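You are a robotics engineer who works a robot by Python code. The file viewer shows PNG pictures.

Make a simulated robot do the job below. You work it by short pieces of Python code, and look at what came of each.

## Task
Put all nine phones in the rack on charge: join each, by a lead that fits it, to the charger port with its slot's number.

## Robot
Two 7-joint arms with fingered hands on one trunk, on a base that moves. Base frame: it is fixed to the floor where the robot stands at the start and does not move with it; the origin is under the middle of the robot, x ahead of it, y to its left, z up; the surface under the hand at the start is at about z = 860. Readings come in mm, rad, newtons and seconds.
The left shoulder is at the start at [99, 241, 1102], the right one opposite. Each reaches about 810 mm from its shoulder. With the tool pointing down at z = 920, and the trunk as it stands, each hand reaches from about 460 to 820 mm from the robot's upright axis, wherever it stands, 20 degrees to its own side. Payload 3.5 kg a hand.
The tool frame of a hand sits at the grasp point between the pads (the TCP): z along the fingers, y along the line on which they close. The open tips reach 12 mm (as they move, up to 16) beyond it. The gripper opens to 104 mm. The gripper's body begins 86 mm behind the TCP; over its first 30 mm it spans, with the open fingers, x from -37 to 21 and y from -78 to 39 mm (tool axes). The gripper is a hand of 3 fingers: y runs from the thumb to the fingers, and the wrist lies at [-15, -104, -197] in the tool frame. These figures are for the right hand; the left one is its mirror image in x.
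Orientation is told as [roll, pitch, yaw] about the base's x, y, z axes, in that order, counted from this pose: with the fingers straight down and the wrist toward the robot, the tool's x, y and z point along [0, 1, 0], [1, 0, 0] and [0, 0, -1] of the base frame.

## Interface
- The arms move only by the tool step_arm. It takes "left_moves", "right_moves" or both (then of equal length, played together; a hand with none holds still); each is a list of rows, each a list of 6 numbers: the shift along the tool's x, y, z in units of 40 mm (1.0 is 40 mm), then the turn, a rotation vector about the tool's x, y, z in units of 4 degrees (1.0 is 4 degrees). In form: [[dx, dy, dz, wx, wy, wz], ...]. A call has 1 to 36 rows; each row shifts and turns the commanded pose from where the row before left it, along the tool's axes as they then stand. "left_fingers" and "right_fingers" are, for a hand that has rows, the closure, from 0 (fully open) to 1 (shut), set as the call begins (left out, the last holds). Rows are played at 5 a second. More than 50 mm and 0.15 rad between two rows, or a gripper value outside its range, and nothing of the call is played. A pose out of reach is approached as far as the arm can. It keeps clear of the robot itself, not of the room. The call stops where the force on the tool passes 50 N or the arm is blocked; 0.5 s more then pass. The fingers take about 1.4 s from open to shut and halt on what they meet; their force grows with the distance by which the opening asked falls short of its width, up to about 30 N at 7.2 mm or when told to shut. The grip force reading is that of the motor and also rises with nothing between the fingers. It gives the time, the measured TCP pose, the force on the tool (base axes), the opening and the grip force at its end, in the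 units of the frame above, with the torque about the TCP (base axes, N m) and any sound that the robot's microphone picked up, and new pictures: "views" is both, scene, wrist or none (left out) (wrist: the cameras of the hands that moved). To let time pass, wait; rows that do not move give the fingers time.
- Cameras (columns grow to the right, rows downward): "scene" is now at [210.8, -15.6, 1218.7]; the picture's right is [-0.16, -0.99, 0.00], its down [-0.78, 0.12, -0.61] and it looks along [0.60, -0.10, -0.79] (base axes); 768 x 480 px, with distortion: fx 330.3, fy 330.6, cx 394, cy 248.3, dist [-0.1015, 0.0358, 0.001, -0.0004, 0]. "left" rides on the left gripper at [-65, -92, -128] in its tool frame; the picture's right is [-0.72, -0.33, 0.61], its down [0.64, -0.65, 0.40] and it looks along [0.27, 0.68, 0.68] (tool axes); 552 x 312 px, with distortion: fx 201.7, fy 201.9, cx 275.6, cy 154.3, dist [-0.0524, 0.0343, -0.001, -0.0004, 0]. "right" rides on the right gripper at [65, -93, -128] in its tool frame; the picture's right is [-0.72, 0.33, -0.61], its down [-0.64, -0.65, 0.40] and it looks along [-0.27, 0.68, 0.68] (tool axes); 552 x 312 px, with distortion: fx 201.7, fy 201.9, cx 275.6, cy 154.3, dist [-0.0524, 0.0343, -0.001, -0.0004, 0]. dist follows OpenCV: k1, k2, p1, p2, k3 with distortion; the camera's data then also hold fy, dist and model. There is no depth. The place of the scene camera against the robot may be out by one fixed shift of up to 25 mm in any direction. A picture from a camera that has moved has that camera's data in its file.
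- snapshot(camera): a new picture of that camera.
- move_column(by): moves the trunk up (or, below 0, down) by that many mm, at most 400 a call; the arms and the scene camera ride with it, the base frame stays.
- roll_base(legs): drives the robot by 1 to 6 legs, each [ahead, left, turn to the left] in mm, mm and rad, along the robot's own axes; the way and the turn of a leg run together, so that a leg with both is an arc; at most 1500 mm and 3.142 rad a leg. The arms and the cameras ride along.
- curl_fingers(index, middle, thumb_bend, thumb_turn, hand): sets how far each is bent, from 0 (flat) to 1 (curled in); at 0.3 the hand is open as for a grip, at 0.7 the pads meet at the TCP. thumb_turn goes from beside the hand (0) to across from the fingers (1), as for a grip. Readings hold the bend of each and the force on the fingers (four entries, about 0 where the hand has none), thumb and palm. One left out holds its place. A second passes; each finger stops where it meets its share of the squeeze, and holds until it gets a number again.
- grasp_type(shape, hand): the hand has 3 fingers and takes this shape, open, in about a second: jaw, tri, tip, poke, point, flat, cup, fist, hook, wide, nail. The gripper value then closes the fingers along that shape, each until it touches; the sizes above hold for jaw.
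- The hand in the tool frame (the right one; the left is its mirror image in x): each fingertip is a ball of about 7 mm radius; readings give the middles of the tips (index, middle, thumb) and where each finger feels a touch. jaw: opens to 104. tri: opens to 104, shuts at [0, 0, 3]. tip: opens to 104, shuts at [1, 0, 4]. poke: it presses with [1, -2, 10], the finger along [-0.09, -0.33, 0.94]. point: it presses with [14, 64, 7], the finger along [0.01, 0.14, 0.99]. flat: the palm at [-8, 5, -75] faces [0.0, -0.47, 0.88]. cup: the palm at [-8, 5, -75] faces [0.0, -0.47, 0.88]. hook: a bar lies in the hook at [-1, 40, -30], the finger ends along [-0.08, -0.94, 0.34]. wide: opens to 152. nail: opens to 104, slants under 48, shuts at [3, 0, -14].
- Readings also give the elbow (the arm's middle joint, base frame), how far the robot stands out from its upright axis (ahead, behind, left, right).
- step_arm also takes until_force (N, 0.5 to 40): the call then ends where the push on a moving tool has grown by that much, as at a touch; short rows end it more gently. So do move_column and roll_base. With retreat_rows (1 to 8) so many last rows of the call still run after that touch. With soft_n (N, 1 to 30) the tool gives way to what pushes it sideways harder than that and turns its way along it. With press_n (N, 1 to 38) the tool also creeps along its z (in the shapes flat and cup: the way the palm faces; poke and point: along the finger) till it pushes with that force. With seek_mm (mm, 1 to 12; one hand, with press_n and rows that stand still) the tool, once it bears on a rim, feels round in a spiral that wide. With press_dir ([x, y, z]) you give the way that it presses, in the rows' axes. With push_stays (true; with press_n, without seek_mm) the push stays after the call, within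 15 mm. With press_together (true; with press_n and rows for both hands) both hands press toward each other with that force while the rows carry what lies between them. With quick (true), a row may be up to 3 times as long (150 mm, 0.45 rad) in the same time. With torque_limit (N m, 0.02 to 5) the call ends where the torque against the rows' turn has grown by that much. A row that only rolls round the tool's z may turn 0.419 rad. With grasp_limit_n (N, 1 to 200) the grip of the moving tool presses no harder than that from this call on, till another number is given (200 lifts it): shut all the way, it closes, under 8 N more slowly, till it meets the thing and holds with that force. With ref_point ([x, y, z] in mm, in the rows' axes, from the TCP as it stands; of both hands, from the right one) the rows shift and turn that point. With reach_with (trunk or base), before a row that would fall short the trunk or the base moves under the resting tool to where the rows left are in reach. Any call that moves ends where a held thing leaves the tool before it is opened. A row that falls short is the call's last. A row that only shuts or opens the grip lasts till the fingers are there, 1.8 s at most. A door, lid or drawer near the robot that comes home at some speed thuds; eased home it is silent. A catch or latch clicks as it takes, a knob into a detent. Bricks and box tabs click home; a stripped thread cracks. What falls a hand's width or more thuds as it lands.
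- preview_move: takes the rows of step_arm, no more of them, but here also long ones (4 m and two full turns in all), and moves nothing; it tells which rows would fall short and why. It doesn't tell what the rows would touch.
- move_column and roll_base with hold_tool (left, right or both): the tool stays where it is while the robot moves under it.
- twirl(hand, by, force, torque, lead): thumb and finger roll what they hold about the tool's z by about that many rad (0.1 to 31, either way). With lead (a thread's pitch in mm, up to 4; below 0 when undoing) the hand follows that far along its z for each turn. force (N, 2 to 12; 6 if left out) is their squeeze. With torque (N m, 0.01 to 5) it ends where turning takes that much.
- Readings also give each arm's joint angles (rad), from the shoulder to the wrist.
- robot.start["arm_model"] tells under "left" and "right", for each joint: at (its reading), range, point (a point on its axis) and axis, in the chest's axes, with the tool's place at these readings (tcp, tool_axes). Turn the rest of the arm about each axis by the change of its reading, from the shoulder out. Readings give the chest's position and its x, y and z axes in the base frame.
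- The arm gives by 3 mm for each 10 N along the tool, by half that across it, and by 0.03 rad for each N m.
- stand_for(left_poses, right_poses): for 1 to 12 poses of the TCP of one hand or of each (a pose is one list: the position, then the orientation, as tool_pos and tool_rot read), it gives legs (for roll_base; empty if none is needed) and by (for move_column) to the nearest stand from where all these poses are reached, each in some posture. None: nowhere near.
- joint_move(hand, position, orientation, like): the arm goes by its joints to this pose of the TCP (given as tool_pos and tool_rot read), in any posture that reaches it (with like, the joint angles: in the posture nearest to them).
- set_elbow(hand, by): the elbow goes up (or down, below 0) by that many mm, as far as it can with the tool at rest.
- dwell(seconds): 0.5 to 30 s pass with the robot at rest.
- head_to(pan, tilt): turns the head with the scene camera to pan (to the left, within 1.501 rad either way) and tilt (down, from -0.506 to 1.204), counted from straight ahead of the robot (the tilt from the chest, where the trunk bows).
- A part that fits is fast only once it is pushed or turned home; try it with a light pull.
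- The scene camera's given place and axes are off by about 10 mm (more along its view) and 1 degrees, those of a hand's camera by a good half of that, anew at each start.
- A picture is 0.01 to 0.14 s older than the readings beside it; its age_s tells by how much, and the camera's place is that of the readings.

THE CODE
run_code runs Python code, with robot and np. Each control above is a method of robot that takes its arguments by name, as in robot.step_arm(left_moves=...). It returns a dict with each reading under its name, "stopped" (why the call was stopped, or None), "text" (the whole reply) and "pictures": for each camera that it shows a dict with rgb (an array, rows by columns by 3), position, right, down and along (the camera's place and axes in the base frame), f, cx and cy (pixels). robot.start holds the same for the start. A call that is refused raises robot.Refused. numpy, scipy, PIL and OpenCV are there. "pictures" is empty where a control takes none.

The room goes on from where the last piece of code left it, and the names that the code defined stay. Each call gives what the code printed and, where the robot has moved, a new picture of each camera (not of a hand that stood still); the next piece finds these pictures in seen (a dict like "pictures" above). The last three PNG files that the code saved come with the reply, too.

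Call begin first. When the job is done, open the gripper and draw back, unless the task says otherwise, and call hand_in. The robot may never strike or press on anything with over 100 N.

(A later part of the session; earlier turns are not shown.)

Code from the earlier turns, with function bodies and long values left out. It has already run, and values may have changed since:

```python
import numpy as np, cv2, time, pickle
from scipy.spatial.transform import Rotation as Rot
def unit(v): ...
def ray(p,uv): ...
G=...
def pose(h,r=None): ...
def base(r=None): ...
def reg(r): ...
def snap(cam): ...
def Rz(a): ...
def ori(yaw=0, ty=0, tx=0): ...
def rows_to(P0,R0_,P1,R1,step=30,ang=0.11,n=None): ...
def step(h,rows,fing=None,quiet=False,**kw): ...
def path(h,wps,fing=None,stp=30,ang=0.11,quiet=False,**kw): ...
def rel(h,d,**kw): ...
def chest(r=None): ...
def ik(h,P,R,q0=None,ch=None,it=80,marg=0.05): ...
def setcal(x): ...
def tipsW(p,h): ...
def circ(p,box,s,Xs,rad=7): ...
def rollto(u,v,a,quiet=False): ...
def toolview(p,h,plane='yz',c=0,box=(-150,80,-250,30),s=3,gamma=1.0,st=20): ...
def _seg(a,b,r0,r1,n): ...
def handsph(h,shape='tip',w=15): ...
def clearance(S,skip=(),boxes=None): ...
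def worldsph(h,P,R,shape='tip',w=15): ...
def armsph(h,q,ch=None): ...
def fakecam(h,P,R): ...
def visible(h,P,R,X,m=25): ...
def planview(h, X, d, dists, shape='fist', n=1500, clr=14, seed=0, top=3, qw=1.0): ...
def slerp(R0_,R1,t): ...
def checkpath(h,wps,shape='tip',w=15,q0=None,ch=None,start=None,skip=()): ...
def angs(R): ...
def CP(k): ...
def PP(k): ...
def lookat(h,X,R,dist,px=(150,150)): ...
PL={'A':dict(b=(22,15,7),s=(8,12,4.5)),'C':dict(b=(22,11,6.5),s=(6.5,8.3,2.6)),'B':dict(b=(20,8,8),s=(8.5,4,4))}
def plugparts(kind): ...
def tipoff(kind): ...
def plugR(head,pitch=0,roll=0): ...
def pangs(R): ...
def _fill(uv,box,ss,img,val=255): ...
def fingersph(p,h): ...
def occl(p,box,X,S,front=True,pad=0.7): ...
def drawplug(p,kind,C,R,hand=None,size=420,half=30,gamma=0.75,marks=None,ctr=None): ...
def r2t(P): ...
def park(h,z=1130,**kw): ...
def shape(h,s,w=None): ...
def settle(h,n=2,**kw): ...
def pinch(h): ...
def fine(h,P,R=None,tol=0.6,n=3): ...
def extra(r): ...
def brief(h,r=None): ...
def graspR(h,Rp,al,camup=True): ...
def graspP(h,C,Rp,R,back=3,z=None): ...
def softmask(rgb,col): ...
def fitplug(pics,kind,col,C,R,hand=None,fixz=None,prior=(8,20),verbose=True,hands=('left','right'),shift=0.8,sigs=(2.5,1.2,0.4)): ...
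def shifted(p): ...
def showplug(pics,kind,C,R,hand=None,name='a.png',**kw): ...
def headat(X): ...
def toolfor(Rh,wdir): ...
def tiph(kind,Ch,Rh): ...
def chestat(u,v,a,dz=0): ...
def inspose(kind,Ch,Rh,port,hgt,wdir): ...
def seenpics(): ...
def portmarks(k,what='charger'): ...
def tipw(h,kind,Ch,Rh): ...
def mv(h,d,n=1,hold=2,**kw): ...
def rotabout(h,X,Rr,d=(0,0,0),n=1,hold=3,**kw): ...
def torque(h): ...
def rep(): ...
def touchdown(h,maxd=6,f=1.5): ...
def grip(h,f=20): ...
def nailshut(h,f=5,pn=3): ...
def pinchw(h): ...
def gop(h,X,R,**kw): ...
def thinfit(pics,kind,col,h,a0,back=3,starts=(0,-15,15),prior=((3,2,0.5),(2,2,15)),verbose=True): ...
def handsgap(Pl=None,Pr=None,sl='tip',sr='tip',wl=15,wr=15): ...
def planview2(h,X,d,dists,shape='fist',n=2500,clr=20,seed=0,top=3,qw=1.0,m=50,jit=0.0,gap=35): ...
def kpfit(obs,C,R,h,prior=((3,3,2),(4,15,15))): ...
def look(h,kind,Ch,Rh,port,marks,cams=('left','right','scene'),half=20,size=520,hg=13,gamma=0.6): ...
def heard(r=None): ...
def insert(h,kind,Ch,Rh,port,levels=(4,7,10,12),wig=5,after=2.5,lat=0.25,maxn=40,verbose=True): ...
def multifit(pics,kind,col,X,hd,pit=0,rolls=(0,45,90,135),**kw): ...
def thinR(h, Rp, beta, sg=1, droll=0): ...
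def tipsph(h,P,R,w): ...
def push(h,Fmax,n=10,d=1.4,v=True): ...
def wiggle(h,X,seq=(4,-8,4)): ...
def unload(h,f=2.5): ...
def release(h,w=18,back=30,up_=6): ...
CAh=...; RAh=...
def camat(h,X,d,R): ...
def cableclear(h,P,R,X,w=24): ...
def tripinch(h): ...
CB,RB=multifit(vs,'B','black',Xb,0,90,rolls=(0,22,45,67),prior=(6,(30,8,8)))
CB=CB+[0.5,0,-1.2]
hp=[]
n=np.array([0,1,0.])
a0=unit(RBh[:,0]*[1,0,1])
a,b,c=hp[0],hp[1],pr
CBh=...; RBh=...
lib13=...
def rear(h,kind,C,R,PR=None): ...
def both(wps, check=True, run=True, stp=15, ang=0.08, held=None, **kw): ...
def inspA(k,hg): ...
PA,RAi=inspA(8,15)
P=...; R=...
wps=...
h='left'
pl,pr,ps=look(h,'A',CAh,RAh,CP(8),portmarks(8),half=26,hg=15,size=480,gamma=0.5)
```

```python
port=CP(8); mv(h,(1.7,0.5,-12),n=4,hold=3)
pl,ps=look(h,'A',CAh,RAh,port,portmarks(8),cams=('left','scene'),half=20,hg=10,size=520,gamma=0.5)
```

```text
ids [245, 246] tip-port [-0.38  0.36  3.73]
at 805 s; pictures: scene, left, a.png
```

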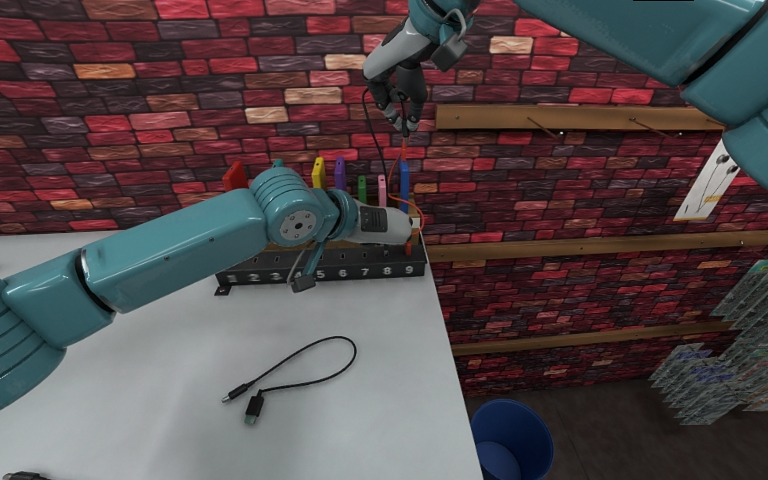

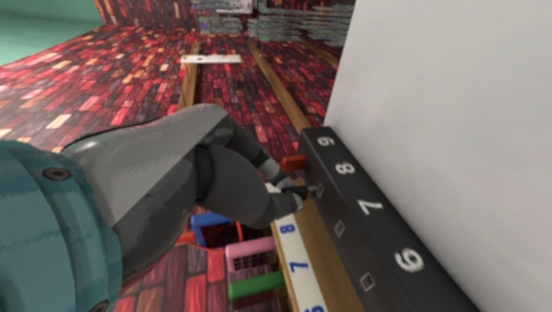

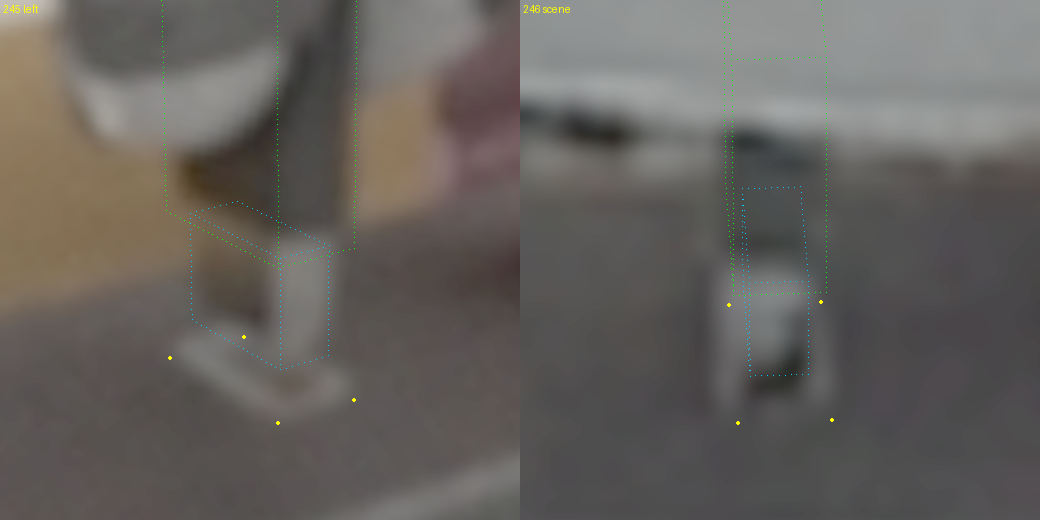

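```python
step(h,[[0]*6]*2,fing=1.0,grasp_limit_n=26,quiet=True); mv(h,(-0.2,-0.5,-1))
ok=push(h,5) or wiggle(h,port) or push(h,9,5) or wiggle(h,port)
pl,ps=look(h,'A',CAh,RAh,port,portmarks(8),cams=('left','scene'),half=20,hg=10,size=520,gamma=0.5)
```

```text
z925.6 F(0.1,0.4,0.8) sk(1.2,-0.9) | z924.2 F(-0.9,0.5,-1.4) sk(1.2,-0.9) | z923.3 F(-0.4,-0.4,2.3) sk(0.7,-1.7) | z922.9 F(0.5,0.9,3.9) sk(0.7,-1.7) | z922.3 F(-1.0,0.5,4.2) sk(0.7,-1.7) | z921.8 F(-0.3,0.4,4.9) sk(0.7,-1.7) | z921.0 F(0.2,0.4,8.1) sk(1.9,-1.2) grip [24.6, 26.2] 
w+4 z920.7 F(0.9,0.7,5.1)
z919.4 F(1.8,-0.0,7.2) sk(1.7,-1.0) | z919.1 F(0.4,0.7,8.1) sk(1.7,-1.0) | z918.5 F(1.2,1.3,10.3) sk(1.7,-1.0) grip [25.8, 28.0] 
w+4 z918.2 F(1.0,-0.6,9.9) | w-8 z917.9 F(0.8,1.5,10.9) | w+4 z917.9 F(1.2,0.2,7.7)
ids [247, 248] tip-port [-0.52 -0.61 -6.55]
at 820 s; pictures: scene, left, a.png
```

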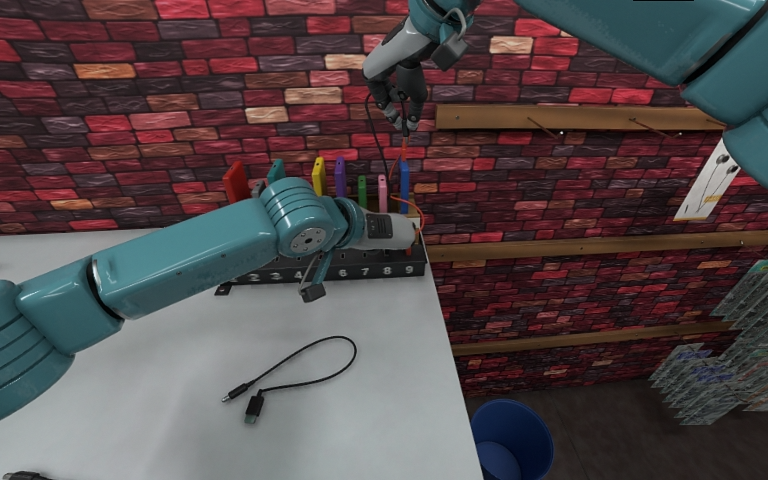

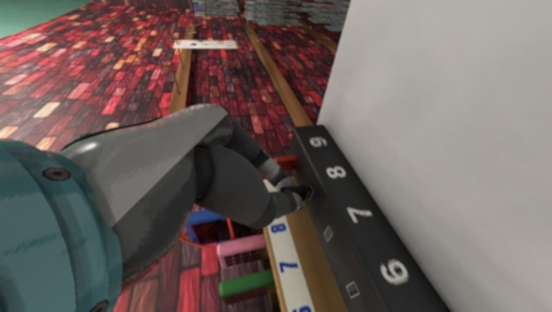

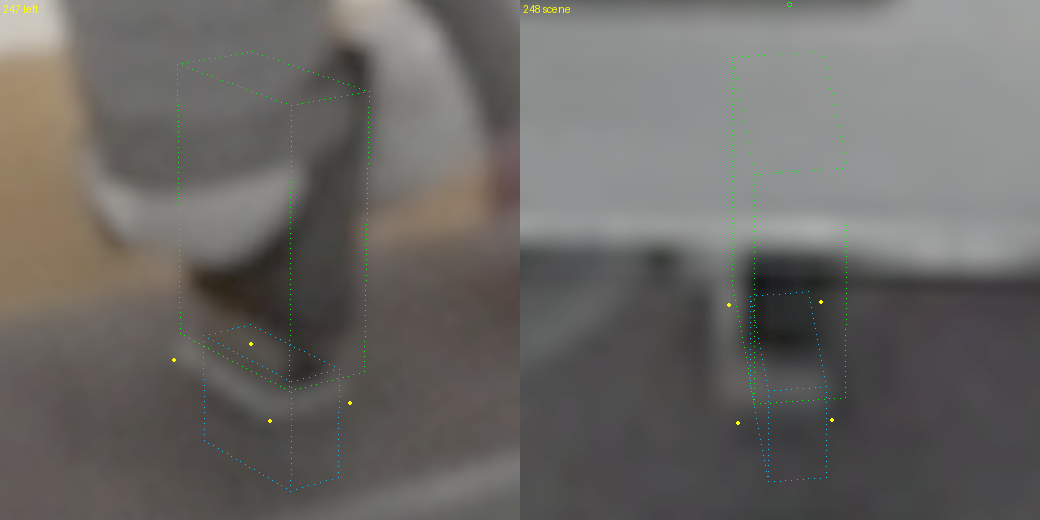

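```python
mv(h,(1.0,0.6,0),hold=3); print(brief(h))
ok=bool(heard()) or push(h,13,6) or wiggle(h,port) or push(h,15,4)
if ok: push(h,13,3)
pl,ps=look(h,'A',CAh,RAh,port,portmarks(8),cams=('left','scene'),half=20,hg=10,size=420,gamma=0.5)
```

```text
t820 l P[ 697.9 -412.9  918.1] F[-0.6  0.7  7.4] w0.0 ff(26.5, 0.1, 27.6)
z917.8 F(-0.2,0.4,10.4) sk(2.0,-1.1) | z918.3 F(0.2,0.6,11.8) sk(2.0,-1.1) | z916.4 F(-0.1,1.6,11.1) sk(2.0,-1.1) | z914.3 F(-1.9,2.4,9.9) sk(2.0,-1.1)['heard: snap'] grip [25.9, 28.8] 
z914.4 F(-1.6,1.7,12.8) sk(2.3,-1.0) | z914.2 F(-2.1,1.8,12.9) sk(1.3,-0.8) | z914.0 F(-0.9,1.9,15.7) sk(1.3,-0.8) grip [24.8, 27.8] 
ids [249, 250] tip-port [ -1.16  -1.71 -10.43]
at 827 s; pictures: scene, left, a.png
```

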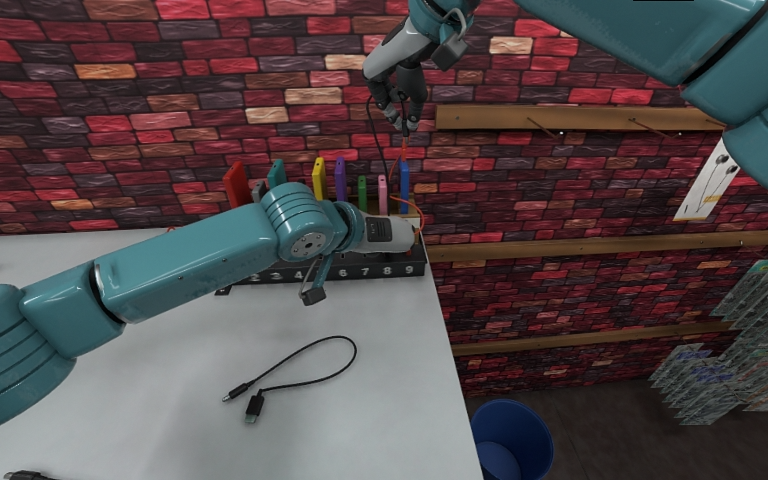

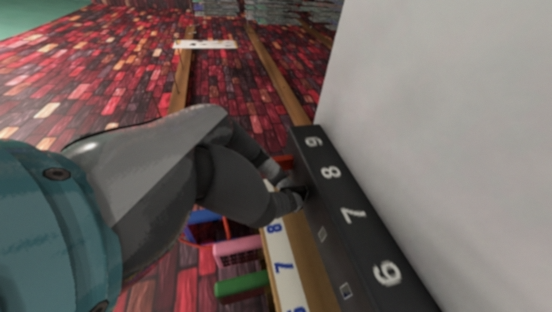

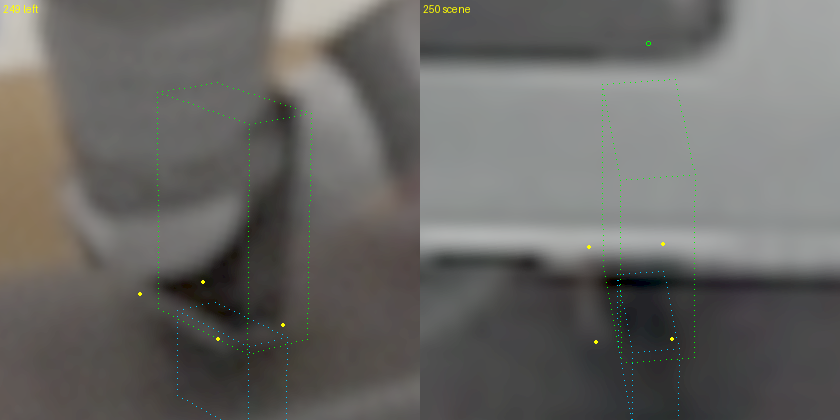

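```python
release('left',w=16); rel('left',(-70,30,50),stp=15,quiet=True); park('left')
h='right'; port=PP(8)
b=base(); r=reg(robot.roll_base(legs=[[0.,0.,float(0.15-b[2])]],hold_tool='right')); print(base())
PB,RBi=inspose('B',CBh,RBh,port,12,Rz(25)@[0,1,0]); print(angs(RBi))
wps=[((740,-390,1110),ori(35,-30,-5)),(PB+[0,15,55],RBi),(PB,RBi)]
print(checkpath(h,wps,skip=('phones',))); path(h,wps,stp=10,ang=0.08,until_force=3.5); settle(h); headat(port)
pr,ps=look(h,'B',CBh,RBh,port,portmarks(8,'phone'),cams=('right','scene'),half=28,hg=18,size=560)
```

```text
unloaded [-2.45 -0.16  0.  ]
t834 l P[ 677.7 -411.3  941.6] F[-0.6 -0.1  0.1] w18.9 ff(0.0, 0.1, 0.0) err 0.5 mm 0.0 deg
[  37.21 -383.92    0.15]
[ 19.74 -35.8  -10.13]
{'hand': (51.1, 'wall', 40), 'arm': (154.1, 'phones', 13), 'err': np.float64(0.2), 'jump': np.float64(0.17), 'q': array([ 1.99,  0.16, -1.7 ,  1.  ,  0.86, -1.22,  0.51])}
t849 r P[ 803.7 -410.7 1028.4] F[ 0.7 -1.  -0.6] w0.4 ff(14.3, 0.1, 14.1) err 2.0 mm 0.3 deg
ids [253, 254] tip-port [-0.27 -1.41 10.86]
at 851 s; pictures: scene, right, left, a.png
```

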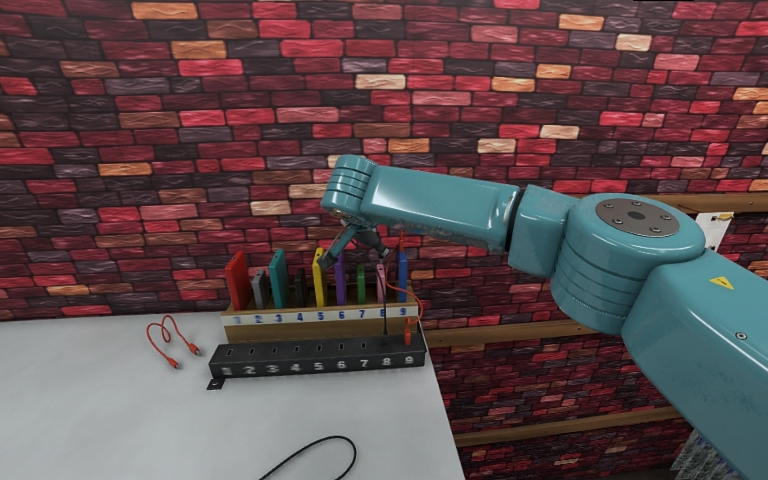

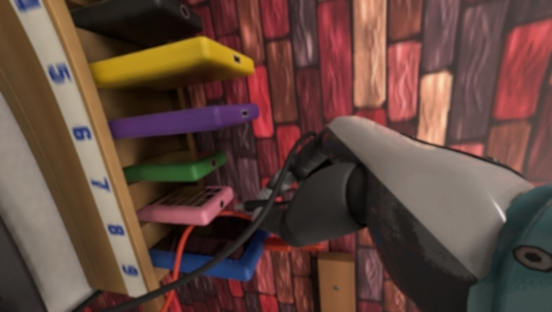

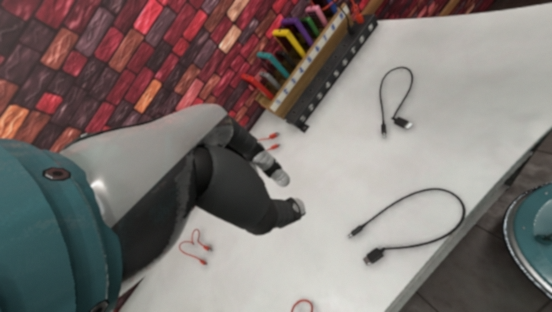

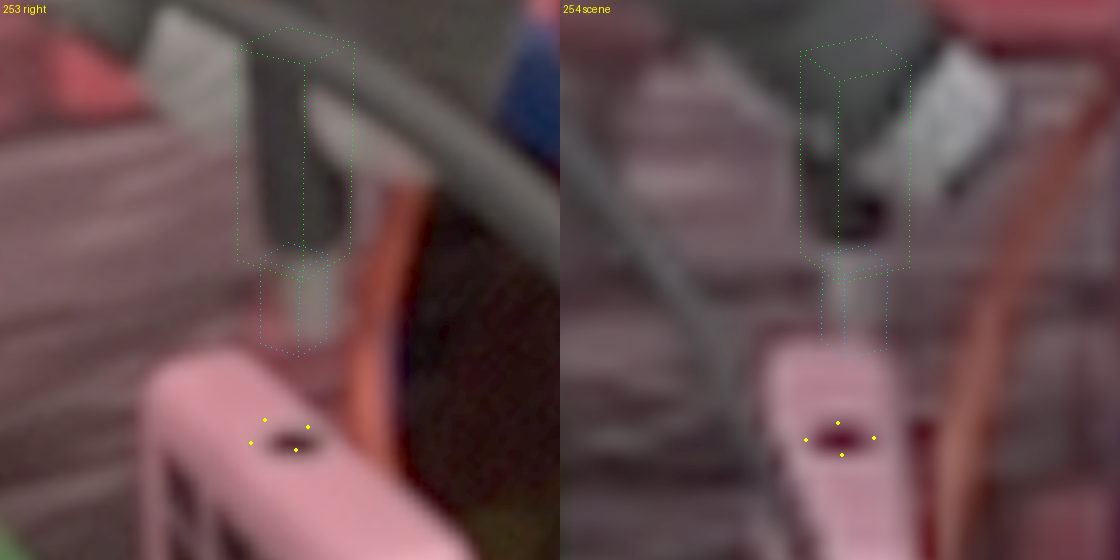

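```python
def reloff(port,obs):
    # obs: (pic, tip xy, hole xy) in the drawn views; gives tip minus hole
    A=np.zeros((3,3)); b=np.zeros(3)
    for p,t,o in obs:
        dt=ray(p,G.inv[p['id']](t))[0]; do=ray(p,G.inv[p['id']](o))[0]; L=np.linalg.norm(port-p['position']); c=-do*L
        M=np.eye(3)-np.outer(dt,dt); A+=M; b+=M@c
    e=np.linalg.solve(A,b); print('tip-hole',e.round(1)); return e
e=reloff(port,[(pr,(312,345),(293,443)),(ps,(295,342),(280,440))])
mv(h,(-e[0],-e[1],3-e[2]),n=3,hold=3)
pr,ps=look(h,'B',CBh,RBh,port,portmarks(8,'phone'),cams=('right','scene'),half=20,hg=10,size=440)
```

```text
tip-hole [-1.3 -1.4 11.8]
ids [255, 256] tip-port [1.86 0.63 1.46]
at 852 s; pictures: scene, right, a.png
```

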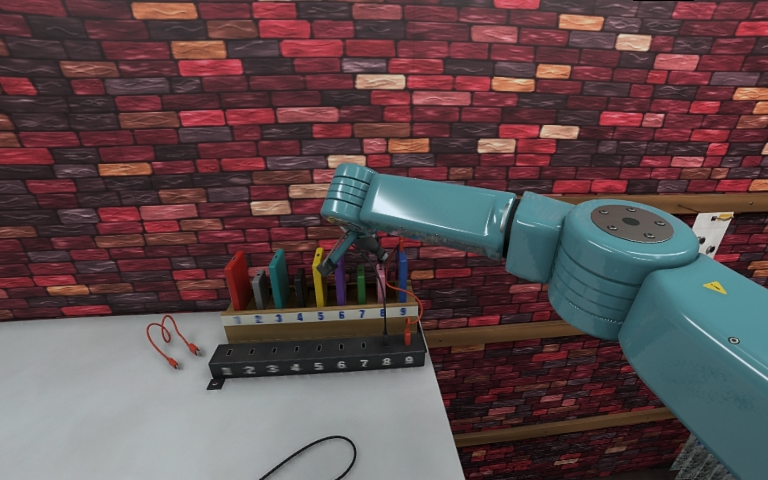

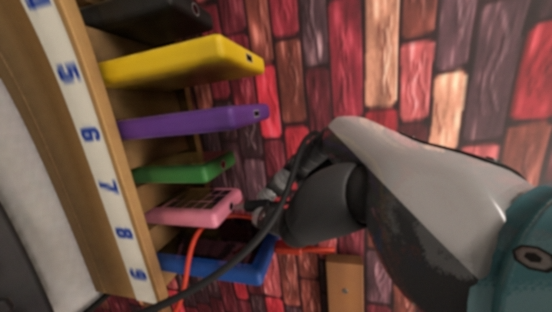

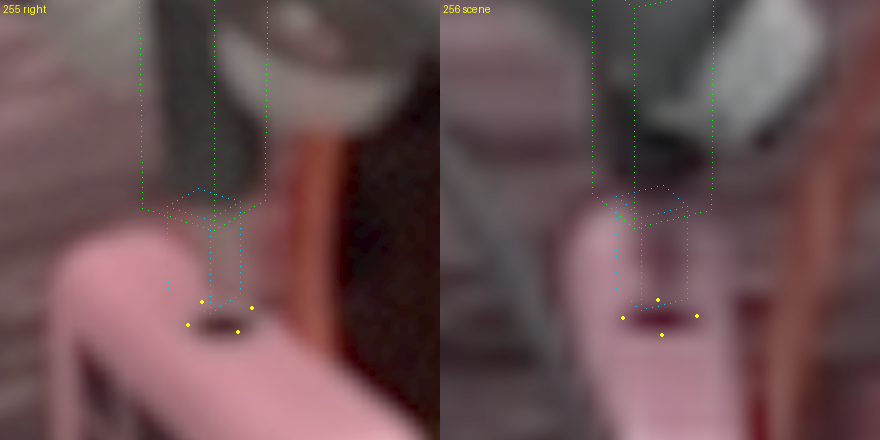

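```python
step(h,[[0]*6]*2,fing=1.0,grasp_limit_n=18,quiet=True)
ok=push(h,6,14)
pr,ps=look(h,'B',CBh,RBh,port,portmarks(8,'phone'),cams=('right','scene'),half=20,hg=10,size=440)
```

```text
z1018.3 F(1.0,-0.0,0.6) sk(-6.3,0.2) grip [18.2, 18.2] 
ids [257, 258] tip-port [1.06 0.52 0.76]
at 854 s; pictures: scene, a.png
```

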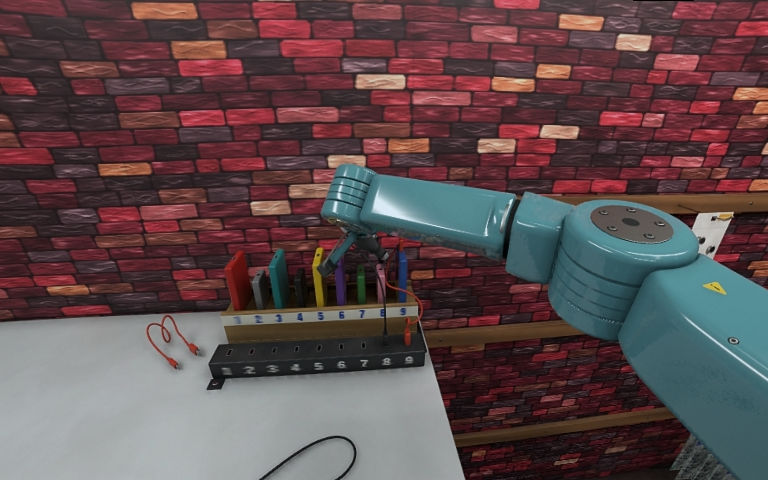

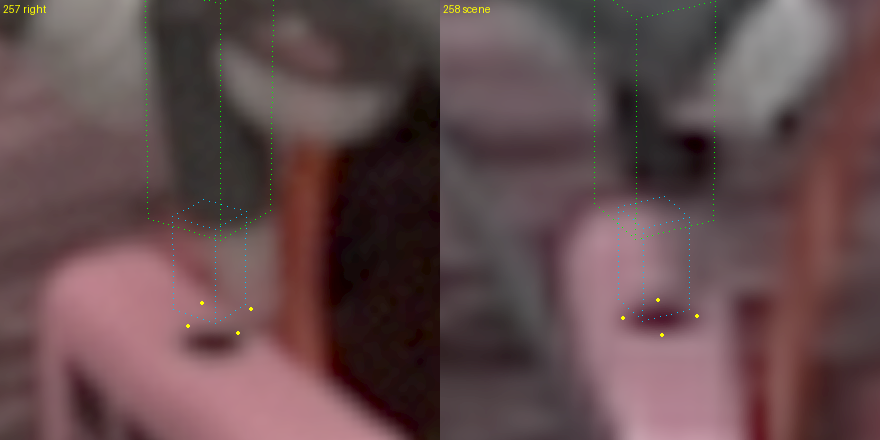

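```python
import glob, inspect
fs=sorted(glob.glob('lib*.py')); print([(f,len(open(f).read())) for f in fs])
def src(*names):
    import re
    txt={}
    for f in sorted(glob.glob('lib*.py'),key=lambda f:__import__('os').path.getmtime(f)):
        s=open(f).read()
        for m in re.finditer(r'^def (\w+)\(.*?(?=^\S|\Z)',s,re.S|re.M): txt[m.group(1)]=m.group(0)
    for n in names: print(txt.get(n,'?? '+n).rstrip())
    return list(txt)
print(src('mv','go','path','rows_to','step','gop','rotabout','push','wiggle','release','look','reloff','tipw','inspA','portmarks','heard','unload','up'))
```

```text
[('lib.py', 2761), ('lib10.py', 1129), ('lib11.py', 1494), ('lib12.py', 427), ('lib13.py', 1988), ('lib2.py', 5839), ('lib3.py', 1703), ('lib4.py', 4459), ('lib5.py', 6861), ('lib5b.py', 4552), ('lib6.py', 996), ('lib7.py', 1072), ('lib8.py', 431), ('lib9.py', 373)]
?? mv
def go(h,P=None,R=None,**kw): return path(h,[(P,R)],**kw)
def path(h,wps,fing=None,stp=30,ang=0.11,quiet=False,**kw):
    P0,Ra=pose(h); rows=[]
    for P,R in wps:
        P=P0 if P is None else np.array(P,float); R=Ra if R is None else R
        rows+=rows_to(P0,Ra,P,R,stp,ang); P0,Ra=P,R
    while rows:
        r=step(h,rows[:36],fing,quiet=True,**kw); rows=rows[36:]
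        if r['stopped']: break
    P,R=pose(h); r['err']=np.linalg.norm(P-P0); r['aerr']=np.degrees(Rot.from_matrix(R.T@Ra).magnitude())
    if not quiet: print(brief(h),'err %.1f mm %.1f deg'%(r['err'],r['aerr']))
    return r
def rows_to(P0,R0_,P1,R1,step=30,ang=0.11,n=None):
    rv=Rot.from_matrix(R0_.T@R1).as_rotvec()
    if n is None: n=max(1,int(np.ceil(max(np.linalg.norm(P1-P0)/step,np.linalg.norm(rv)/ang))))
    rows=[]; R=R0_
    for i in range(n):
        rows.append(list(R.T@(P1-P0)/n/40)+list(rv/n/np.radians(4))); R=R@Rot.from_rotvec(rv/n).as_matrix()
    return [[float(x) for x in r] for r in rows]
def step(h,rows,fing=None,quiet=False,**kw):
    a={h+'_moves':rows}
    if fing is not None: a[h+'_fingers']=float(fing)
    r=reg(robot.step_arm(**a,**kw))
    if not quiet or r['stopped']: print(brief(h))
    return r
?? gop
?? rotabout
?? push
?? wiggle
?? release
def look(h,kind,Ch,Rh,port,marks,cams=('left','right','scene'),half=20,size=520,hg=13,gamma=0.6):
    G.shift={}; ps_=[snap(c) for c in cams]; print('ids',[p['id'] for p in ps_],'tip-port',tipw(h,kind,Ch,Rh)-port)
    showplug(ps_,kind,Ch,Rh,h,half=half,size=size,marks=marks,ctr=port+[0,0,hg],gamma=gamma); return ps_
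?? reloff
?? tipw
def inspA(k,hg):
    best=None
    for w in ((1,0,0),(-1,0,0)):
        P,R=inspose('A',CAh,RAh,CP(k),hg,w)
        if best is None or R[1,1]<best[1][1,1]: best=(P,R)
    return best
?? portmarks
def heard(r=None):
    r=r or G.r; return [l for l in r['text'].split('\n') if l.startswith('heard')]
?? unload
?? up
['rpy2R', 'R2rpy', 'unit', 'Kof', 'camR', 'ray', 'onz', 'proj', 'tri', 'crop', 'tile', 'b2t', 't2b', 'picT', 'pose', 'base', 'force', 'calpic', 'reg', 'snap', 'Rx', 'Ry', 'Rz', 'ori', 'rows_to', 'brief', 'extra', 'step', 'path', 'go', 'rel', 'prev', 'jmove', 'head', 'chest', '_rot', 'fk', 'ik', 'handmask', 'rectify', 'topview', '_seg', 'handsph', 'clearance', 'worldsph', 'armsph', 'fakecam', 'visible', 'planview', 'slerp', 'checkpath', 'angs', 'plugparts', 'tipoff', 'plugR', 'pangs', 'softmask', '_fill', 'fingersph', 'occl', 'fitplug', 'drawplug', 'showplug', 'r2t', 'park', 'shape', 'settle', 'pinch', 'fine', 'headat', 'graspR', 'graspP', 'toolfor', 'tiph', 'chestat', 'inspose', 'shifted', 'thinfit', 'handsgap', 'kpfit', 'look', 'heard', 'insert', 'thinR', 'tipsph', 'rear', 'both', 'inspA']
at 854 s; pictures: none, as the robot has not moved
```

```python
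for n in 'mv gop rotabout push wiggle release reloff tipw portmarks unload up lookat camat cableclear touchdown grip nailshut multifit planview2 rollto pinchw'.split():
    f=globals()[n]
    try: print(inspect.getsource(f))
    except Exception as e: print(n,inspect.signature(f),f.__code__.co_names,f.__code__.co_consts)
src('both','thinR','kpfit','checkpath','clearance','tipsph','rear','reg','pose','ori')
print(G.r['text'])
```

```text
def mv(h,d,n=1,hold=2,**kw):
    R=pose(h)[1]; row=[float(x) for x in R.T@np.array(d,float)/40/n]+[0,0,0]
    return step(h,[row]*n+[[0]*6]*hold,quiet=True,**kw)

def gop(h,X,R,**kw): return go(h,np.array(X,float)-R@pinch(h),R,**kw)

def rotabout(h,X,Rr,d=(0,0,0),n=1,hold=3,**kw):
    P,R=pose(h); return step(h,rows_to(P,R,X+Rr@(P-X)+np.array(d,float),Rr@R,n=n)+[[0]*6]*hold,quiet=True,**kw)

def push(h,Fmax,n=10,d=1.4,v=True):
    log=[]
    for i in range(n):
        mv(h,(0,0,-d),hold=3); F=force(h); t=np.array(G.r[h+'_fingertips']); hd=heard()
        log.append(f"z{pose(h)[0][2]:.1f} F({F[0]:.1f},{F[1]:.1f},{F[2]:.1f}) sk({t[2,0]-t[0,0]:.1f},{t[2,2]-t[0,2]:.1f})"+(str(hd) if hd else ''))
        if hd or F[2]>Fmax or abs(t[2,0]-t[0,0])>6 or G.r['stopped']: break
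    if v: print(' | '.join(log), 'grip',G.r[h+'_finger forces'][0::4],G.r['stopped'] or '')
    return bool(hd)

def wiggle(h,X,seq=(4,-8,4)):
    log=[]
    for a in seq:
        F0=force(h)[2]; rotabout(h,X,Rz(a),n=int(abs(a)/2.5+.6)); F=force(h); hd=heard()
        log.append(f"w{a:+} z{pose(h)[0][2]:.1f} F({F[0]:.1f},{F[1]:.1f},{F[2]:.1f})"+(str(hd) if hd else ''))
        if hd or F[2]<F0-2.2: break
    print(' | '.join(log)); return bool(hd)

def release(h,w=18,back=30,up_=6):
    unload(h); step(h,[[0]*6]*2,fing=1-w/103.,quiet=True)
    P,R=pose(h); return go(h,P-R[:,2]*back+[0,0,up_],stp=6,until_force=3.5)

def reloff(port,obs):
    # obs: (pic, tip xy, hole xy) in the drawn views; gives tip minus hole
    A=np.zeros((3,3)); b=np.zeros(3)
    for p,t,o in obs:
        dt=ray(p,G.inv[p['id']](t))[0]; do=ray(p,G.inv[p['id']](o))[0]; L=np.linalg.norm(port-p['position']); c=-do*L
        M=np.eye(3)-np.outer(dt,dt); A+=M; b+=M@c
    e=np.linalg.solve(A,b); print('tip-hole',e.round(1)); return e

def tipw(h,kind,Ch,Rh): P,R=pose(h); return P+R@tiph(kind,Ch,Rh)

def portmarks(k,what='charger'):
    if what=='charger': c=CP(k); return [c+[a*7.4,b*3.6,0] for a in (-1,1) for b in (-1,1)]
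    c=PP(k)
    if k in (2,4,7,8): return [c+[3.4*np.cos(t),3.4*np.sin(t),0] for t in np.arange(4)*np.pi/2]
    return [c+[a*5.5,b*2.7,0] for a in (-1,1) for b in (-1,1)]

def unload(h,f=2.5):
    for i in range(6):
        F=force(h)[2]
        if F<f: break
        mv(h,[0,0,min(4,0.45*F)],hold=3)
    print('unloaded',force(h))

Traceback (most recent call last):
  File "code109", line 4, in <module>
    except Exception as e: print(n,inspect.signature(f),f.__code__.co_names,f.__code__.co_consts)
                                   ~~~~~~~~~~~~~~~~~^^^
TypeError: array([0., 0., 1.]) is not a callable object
at 854 s; pictures: none, as the robot has not moved
```

```python
h='right'
print(CBh,RBh)
ps_=look(h,'B',CBh,RBh,port,portmarks(8,'phone'),cams=('right','scene'),half=25,size=600)
from PIL import Image
Image.fromarray(ps_[1]['rgb']).resize((1152,720)).save('b.png')
```

```text
[ 3.73 -0.72  7.2 ] [[ 0.58  0.81  0.07]
 [-0.14  0.01  0.99]
 [ 0.8  -0.59  0.12]]
ids [259, 260] tip-port [1.06 0.52 0.76]
at 854 s; pictures: a.png, b.png
```

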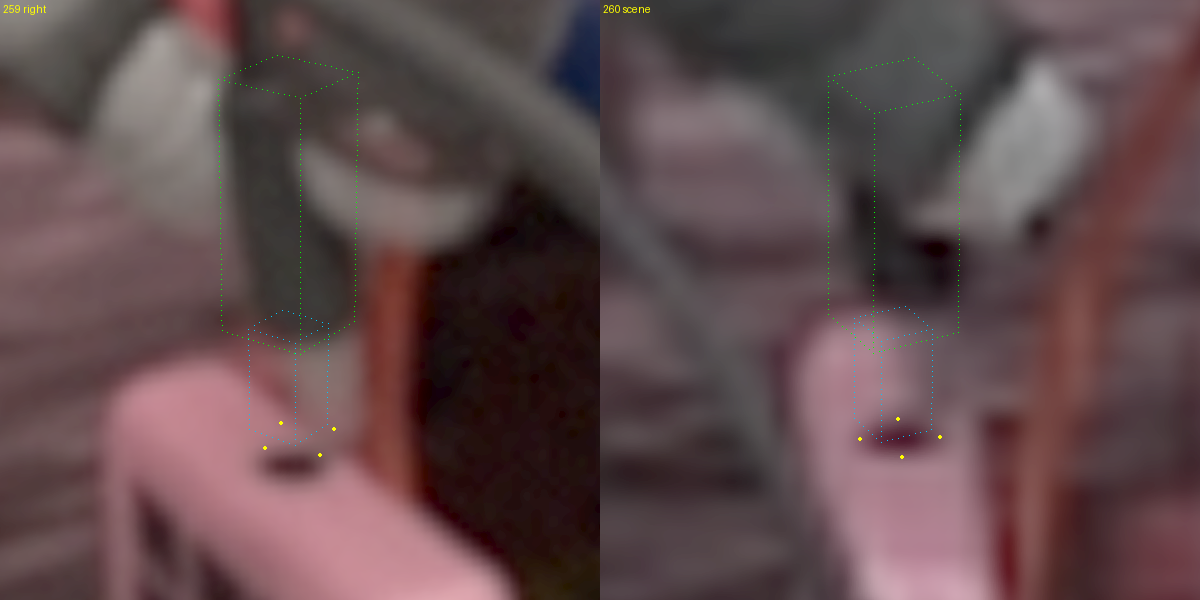

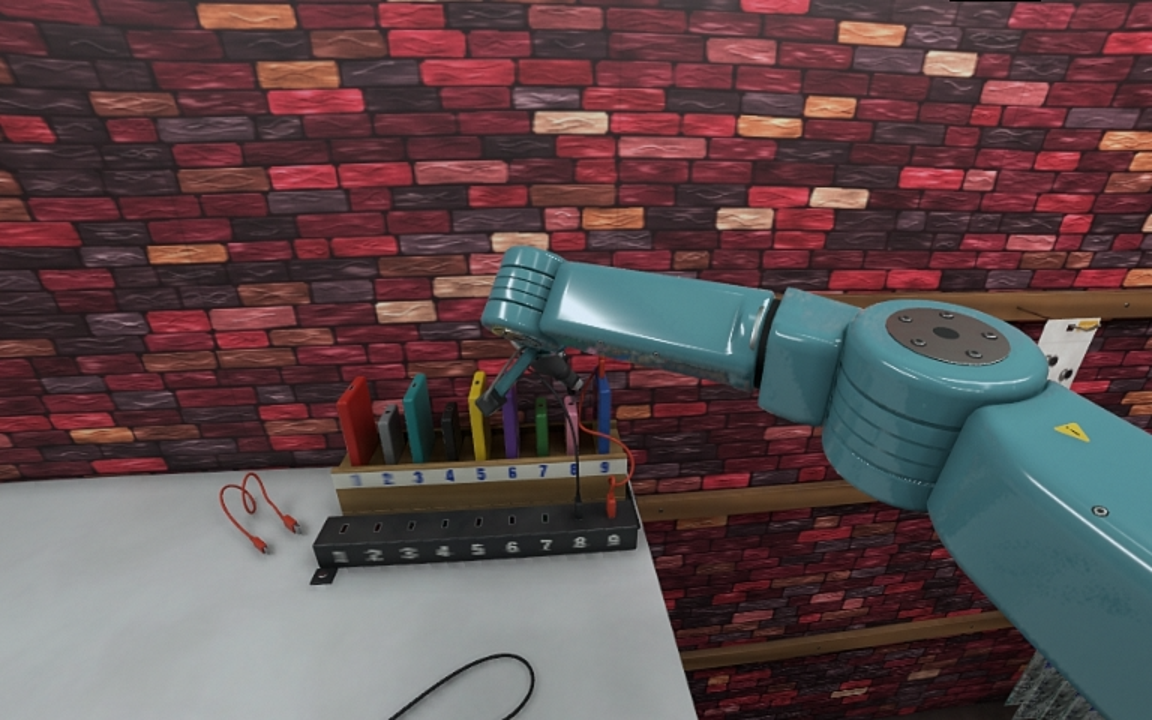

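```python
src('both','thinR','kpfit','checkpath','clearance','tipsph','rear','ori','ik','worldsph')
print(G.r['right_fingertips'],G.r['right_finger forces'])
mv(h,(0,0,5),n=2)
step(h,[[0]*6]*3,fing=1.0,grasp_limit_n=8)
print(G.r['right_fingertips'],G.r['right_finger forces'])
ps_=look(h,'B',CBh,RBh,port,portmarks(8,'phone'),cams=('right','scene'),half=25,size=600)
```

```text
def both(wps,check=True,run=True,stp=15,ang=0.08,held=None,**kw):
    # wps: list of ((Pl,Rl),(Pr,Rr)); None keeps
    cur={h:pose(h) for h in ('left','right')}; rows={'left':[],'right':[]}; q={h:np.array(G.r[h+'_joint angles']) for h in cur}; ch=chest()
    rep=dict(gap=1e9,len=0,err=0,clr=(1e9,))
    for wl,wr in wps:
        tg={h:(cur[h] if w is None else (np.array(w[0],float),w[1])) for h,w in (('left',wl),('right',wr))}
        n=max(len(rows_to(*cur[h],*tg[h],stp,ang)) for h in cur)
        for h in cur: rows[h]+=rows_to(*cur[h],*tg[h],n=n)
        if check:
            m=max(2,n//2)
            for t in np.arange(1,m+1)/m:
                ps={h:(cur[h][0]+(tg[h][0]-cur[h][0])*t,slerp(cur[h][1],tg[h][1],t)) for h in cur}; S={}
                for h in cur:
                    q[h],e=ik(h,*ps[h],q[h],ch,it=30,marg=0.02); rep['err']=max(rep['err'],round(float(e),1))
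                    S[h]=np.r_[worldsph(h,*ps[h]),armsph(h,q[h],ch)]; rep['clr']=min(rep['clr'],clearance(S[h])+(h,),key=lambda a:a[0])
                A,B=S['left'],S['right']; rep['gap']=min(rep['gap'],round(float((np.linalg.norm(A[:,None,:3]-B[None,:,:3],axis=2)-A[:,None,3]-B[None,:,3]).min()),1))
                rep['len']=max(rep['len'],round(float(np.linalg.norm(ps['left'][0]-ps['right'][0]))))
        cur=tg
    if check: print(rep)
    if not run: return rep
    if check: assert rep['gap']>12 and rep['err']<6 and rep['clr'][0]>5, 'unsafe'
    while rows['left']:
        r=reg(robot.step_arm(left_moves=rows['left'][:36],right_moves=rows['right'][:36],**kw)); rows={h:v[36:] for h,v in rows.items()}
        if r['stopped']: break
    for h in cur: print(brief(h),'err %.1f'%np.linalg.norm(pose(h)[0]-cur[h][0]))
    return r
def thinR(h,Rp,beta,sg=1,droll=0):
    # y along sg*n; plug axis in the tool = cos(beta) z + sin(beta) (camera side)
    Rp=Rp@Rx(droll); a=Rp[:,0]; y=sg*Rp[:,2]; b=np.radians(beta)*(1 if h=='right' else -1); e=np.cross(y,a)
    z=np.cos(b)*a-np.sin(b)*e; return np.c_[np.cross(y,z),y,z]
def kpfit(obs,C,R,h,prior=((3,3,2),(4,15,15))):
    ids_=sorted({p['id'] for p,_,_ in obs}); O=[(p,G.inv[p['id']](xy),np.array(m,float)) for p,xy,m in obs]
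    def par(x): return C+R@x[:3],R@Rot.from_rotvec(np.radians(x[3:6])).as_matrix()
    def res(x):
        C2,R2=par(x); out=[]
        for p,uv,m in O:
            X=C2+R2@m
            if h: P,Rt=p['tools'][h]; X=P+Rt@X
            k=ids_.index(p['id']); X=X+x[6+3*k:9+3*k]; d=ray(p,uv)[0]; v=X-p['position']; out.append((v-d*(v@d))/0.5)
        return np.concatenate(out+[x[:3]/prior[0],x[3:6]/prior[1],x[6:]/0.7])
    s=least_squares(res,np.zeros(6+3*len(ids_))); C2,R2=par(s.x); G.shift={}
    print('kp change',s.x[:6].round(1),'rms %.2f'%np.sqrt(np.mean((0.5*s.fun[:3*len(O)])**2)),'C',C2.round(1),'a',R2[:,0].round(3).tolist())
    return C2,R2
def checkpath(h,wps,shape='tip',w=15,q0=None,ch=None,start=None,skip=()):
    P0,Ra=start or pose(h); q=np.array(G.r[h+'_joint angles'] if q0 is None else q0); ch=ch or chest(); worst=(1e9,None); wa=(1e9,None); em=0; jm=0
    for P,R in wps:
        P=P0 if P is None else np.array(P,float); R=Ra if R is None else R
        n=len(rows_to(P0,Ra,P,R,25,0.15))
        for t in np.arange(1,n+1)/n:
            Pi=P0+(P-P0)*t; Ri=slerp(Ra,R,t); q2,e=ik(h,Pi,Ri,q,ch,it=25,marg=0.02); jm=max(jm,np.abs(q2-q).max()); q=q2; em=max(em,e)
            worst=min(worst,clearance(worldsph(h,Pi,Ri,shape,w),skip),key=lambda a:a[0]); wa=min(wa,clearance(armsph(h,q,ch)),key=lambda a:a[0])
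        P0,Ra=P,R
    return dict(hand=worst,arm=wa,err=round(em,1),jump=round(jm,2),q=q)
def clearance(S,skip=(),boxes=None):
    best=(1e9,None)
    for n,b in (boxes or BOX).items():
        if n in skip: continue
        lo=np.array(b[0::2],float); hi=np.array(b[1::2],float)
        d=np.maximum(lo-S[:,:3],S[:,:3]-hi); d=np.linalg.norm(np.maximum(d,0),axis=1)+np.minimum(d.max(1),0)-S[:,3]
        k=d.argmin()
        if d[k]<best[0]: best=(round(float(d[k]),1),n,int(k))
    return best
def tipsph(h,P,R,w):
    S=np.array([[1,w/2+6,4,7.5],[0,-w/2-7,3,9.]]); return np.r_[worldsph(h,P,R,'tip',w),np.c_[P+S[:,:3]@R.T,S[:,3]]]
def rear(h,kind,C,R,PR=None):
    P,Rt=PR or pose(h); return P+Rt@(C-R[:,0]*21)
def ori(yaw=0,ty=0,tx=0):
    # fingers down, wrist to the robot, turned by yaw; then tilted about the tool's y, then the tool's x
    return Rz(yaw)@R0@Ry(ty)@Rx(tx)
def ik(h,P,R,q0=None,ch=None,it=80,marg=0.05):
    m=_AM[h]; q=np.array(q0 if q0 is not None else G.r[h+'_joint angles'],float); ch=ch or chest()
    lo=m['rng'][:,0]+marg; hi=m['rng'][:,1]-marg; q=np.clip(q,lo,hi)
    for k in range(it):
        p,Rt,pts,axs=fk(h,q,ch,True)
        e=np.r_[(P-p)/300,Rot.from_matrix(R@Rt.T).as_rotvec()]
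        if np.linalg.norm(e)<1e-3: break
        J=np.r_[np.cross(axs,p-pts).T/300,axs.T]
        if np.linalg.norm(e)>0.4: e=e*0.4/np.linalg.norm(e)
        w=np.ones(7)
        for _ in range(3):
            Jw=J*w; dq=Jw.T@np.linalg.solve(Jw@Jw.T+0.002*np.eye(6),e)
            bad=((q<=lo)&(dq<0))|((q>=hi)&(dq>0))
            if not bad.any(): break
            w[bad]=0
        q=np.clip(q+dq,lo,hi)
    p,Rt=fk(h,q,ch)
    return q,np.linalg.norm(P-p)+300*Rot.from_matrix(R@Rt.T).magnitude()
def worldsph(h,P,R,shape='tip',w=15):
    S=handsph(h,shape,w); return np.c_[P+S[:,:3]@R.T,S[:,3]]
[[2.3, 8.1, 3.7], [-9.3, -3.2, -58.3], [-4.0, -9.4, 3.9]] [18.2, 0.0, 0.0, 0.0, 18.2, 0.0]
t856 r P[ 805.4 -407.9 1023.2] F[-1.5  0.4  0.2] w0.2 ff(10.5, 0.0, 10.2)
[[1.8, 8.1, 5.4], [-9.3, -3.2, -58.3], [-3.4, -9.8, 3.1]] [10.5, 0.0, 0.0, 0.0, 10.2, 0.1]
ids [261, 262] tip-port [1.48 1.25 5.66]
at 856 s; pictures: scene, right, a.png
```

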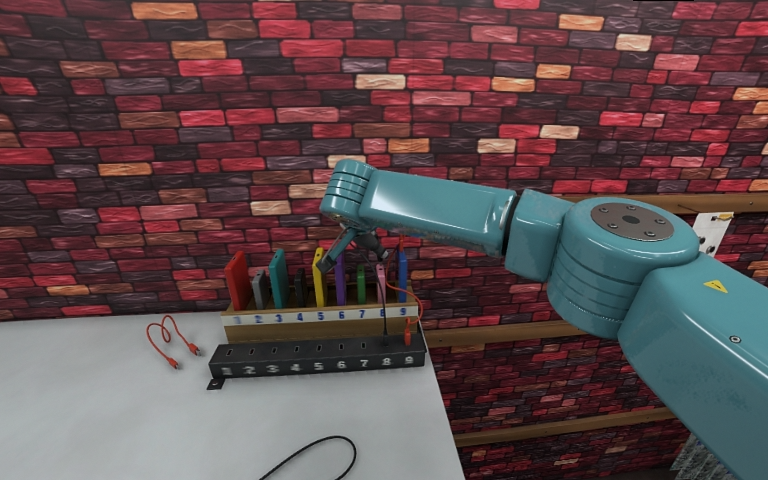

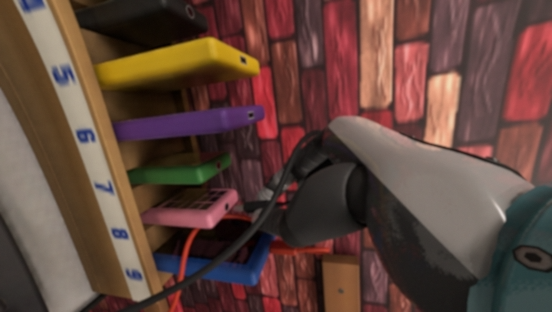

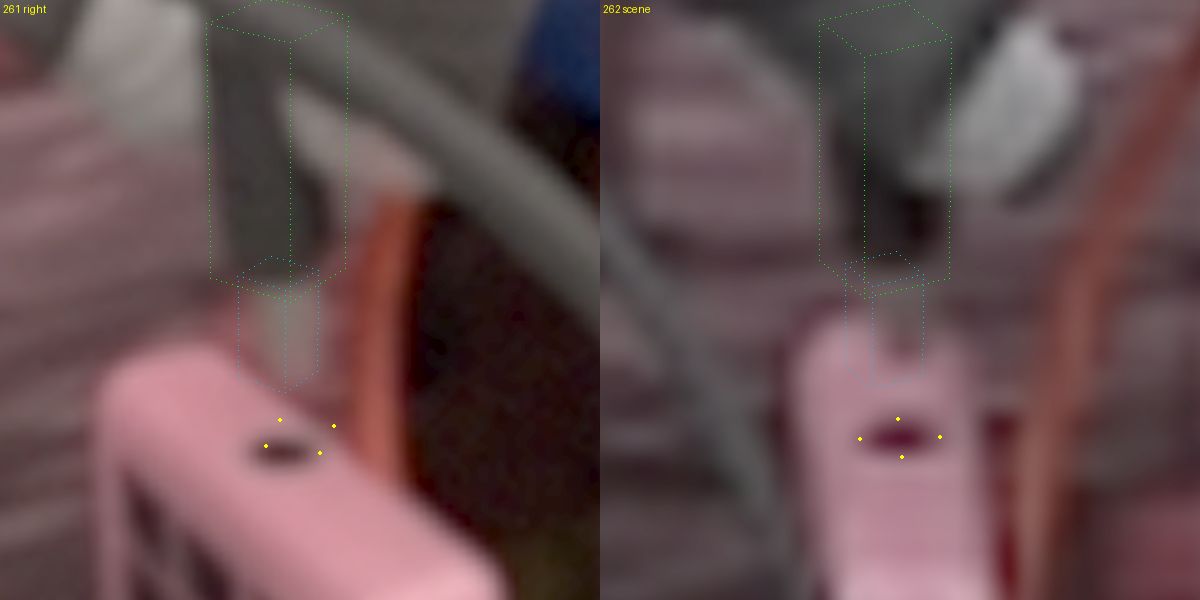

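```python
e=reloff(port,[(ps_[0],(293,380),(283,453)),(ps_[1],(899,350),(897,438))])
vd=port-ps_[0]['position']; vd[2]=0; vd=unit(vd); print(vd)
rt=np.cross(vd,[0,0,1.]) # picture right
Rr=Rot.from_rotvec(vd*np.radians(4)).as_matrix(); print((Rr@[0,0,-1.])@rt)
if (Rr@[0,0,-1.])@rt>0: Rr=Rr.T
X=port+e
rotabout(h,X,Rr,d=(0,0,-2.5),n=2)
print(brief(h),clearance(tipsph(h,*pose(h),8)))
ps_=look(h,'B',CBh,RBh,port,portmarks(8,'phone'),cams=('right','scene'),half=25,size=600)
```

```text
tip-hole [-2.7  0.6  9.1]
[ 0.86 -0.5   0.  ]
-0.06975647374412532
t857 r P[ 804.4 -408.7 1022.2] F[ 0.2  0.3 -0.4] w0.0 ff(9.3, 0.0, 9.1) (-17.4, 'phones', 47)
ids [263, 264] tip-port [1.36 2.12 4.7 ]
at 857 s; pictures: scene, right, a.png
```

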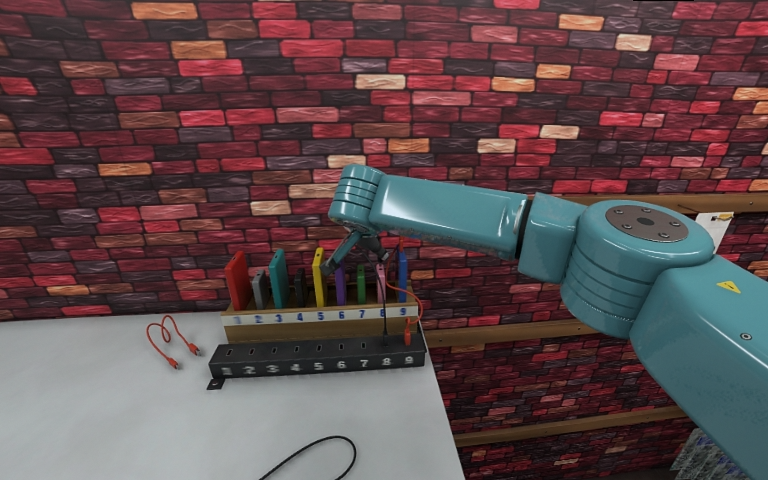

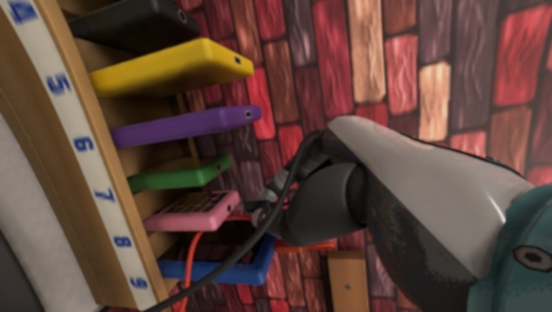

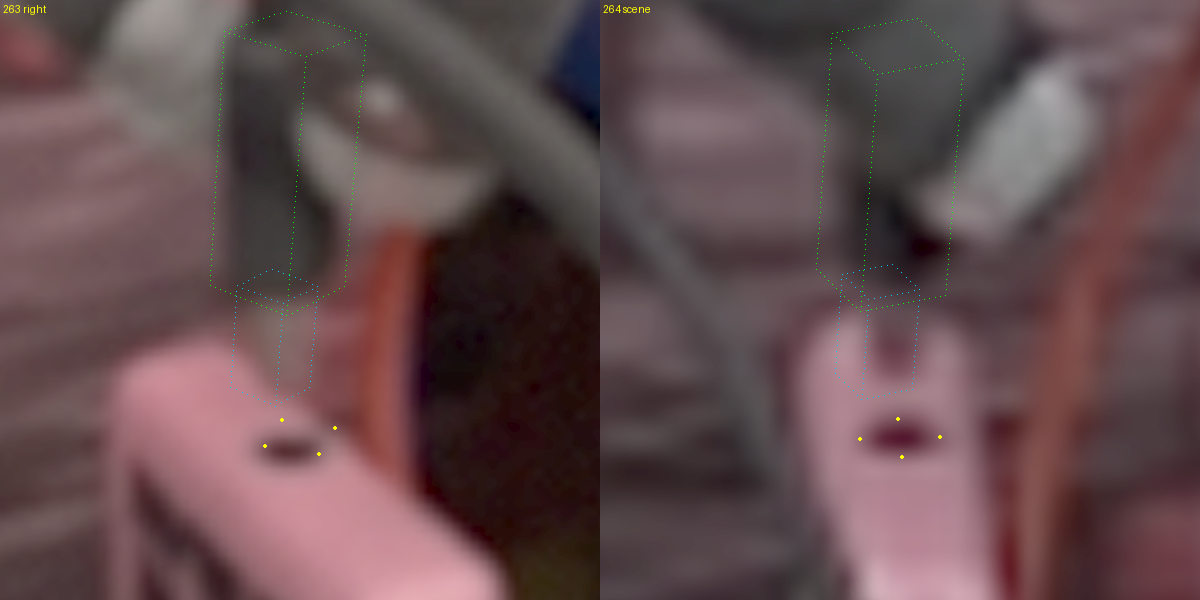

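```python
e=reloff(port,[(ps_[0],(285,395),(289,450)),(ps_[1],(892,368),(897,438))])
mv(h,(0.3,-0.4,-3.2),n=2)
print(brief(h),G.r['right_fingertips'])
ps_=look(h,'B',CBh,RBh,port,portmarks(8,'phone'),cams=('right','scene'),half=25,size=600)
```

```text
tip-hole [-0.8  0.8  6.5]
t858 r P[ 804.6 -408.7 1018.7] F[-1.  -0.2 -0.1] w0.0 ff(9.2, 0.0, 9.0) [[1.0, 9.1, 5.3], [-9.3, -3.2, -58.3], [-3.4, -9.8, 3.1]]
ids [265, 266] tip-port [1.8  2.14 1.21]
at 858 s; pictures: scene, right, a.png
```

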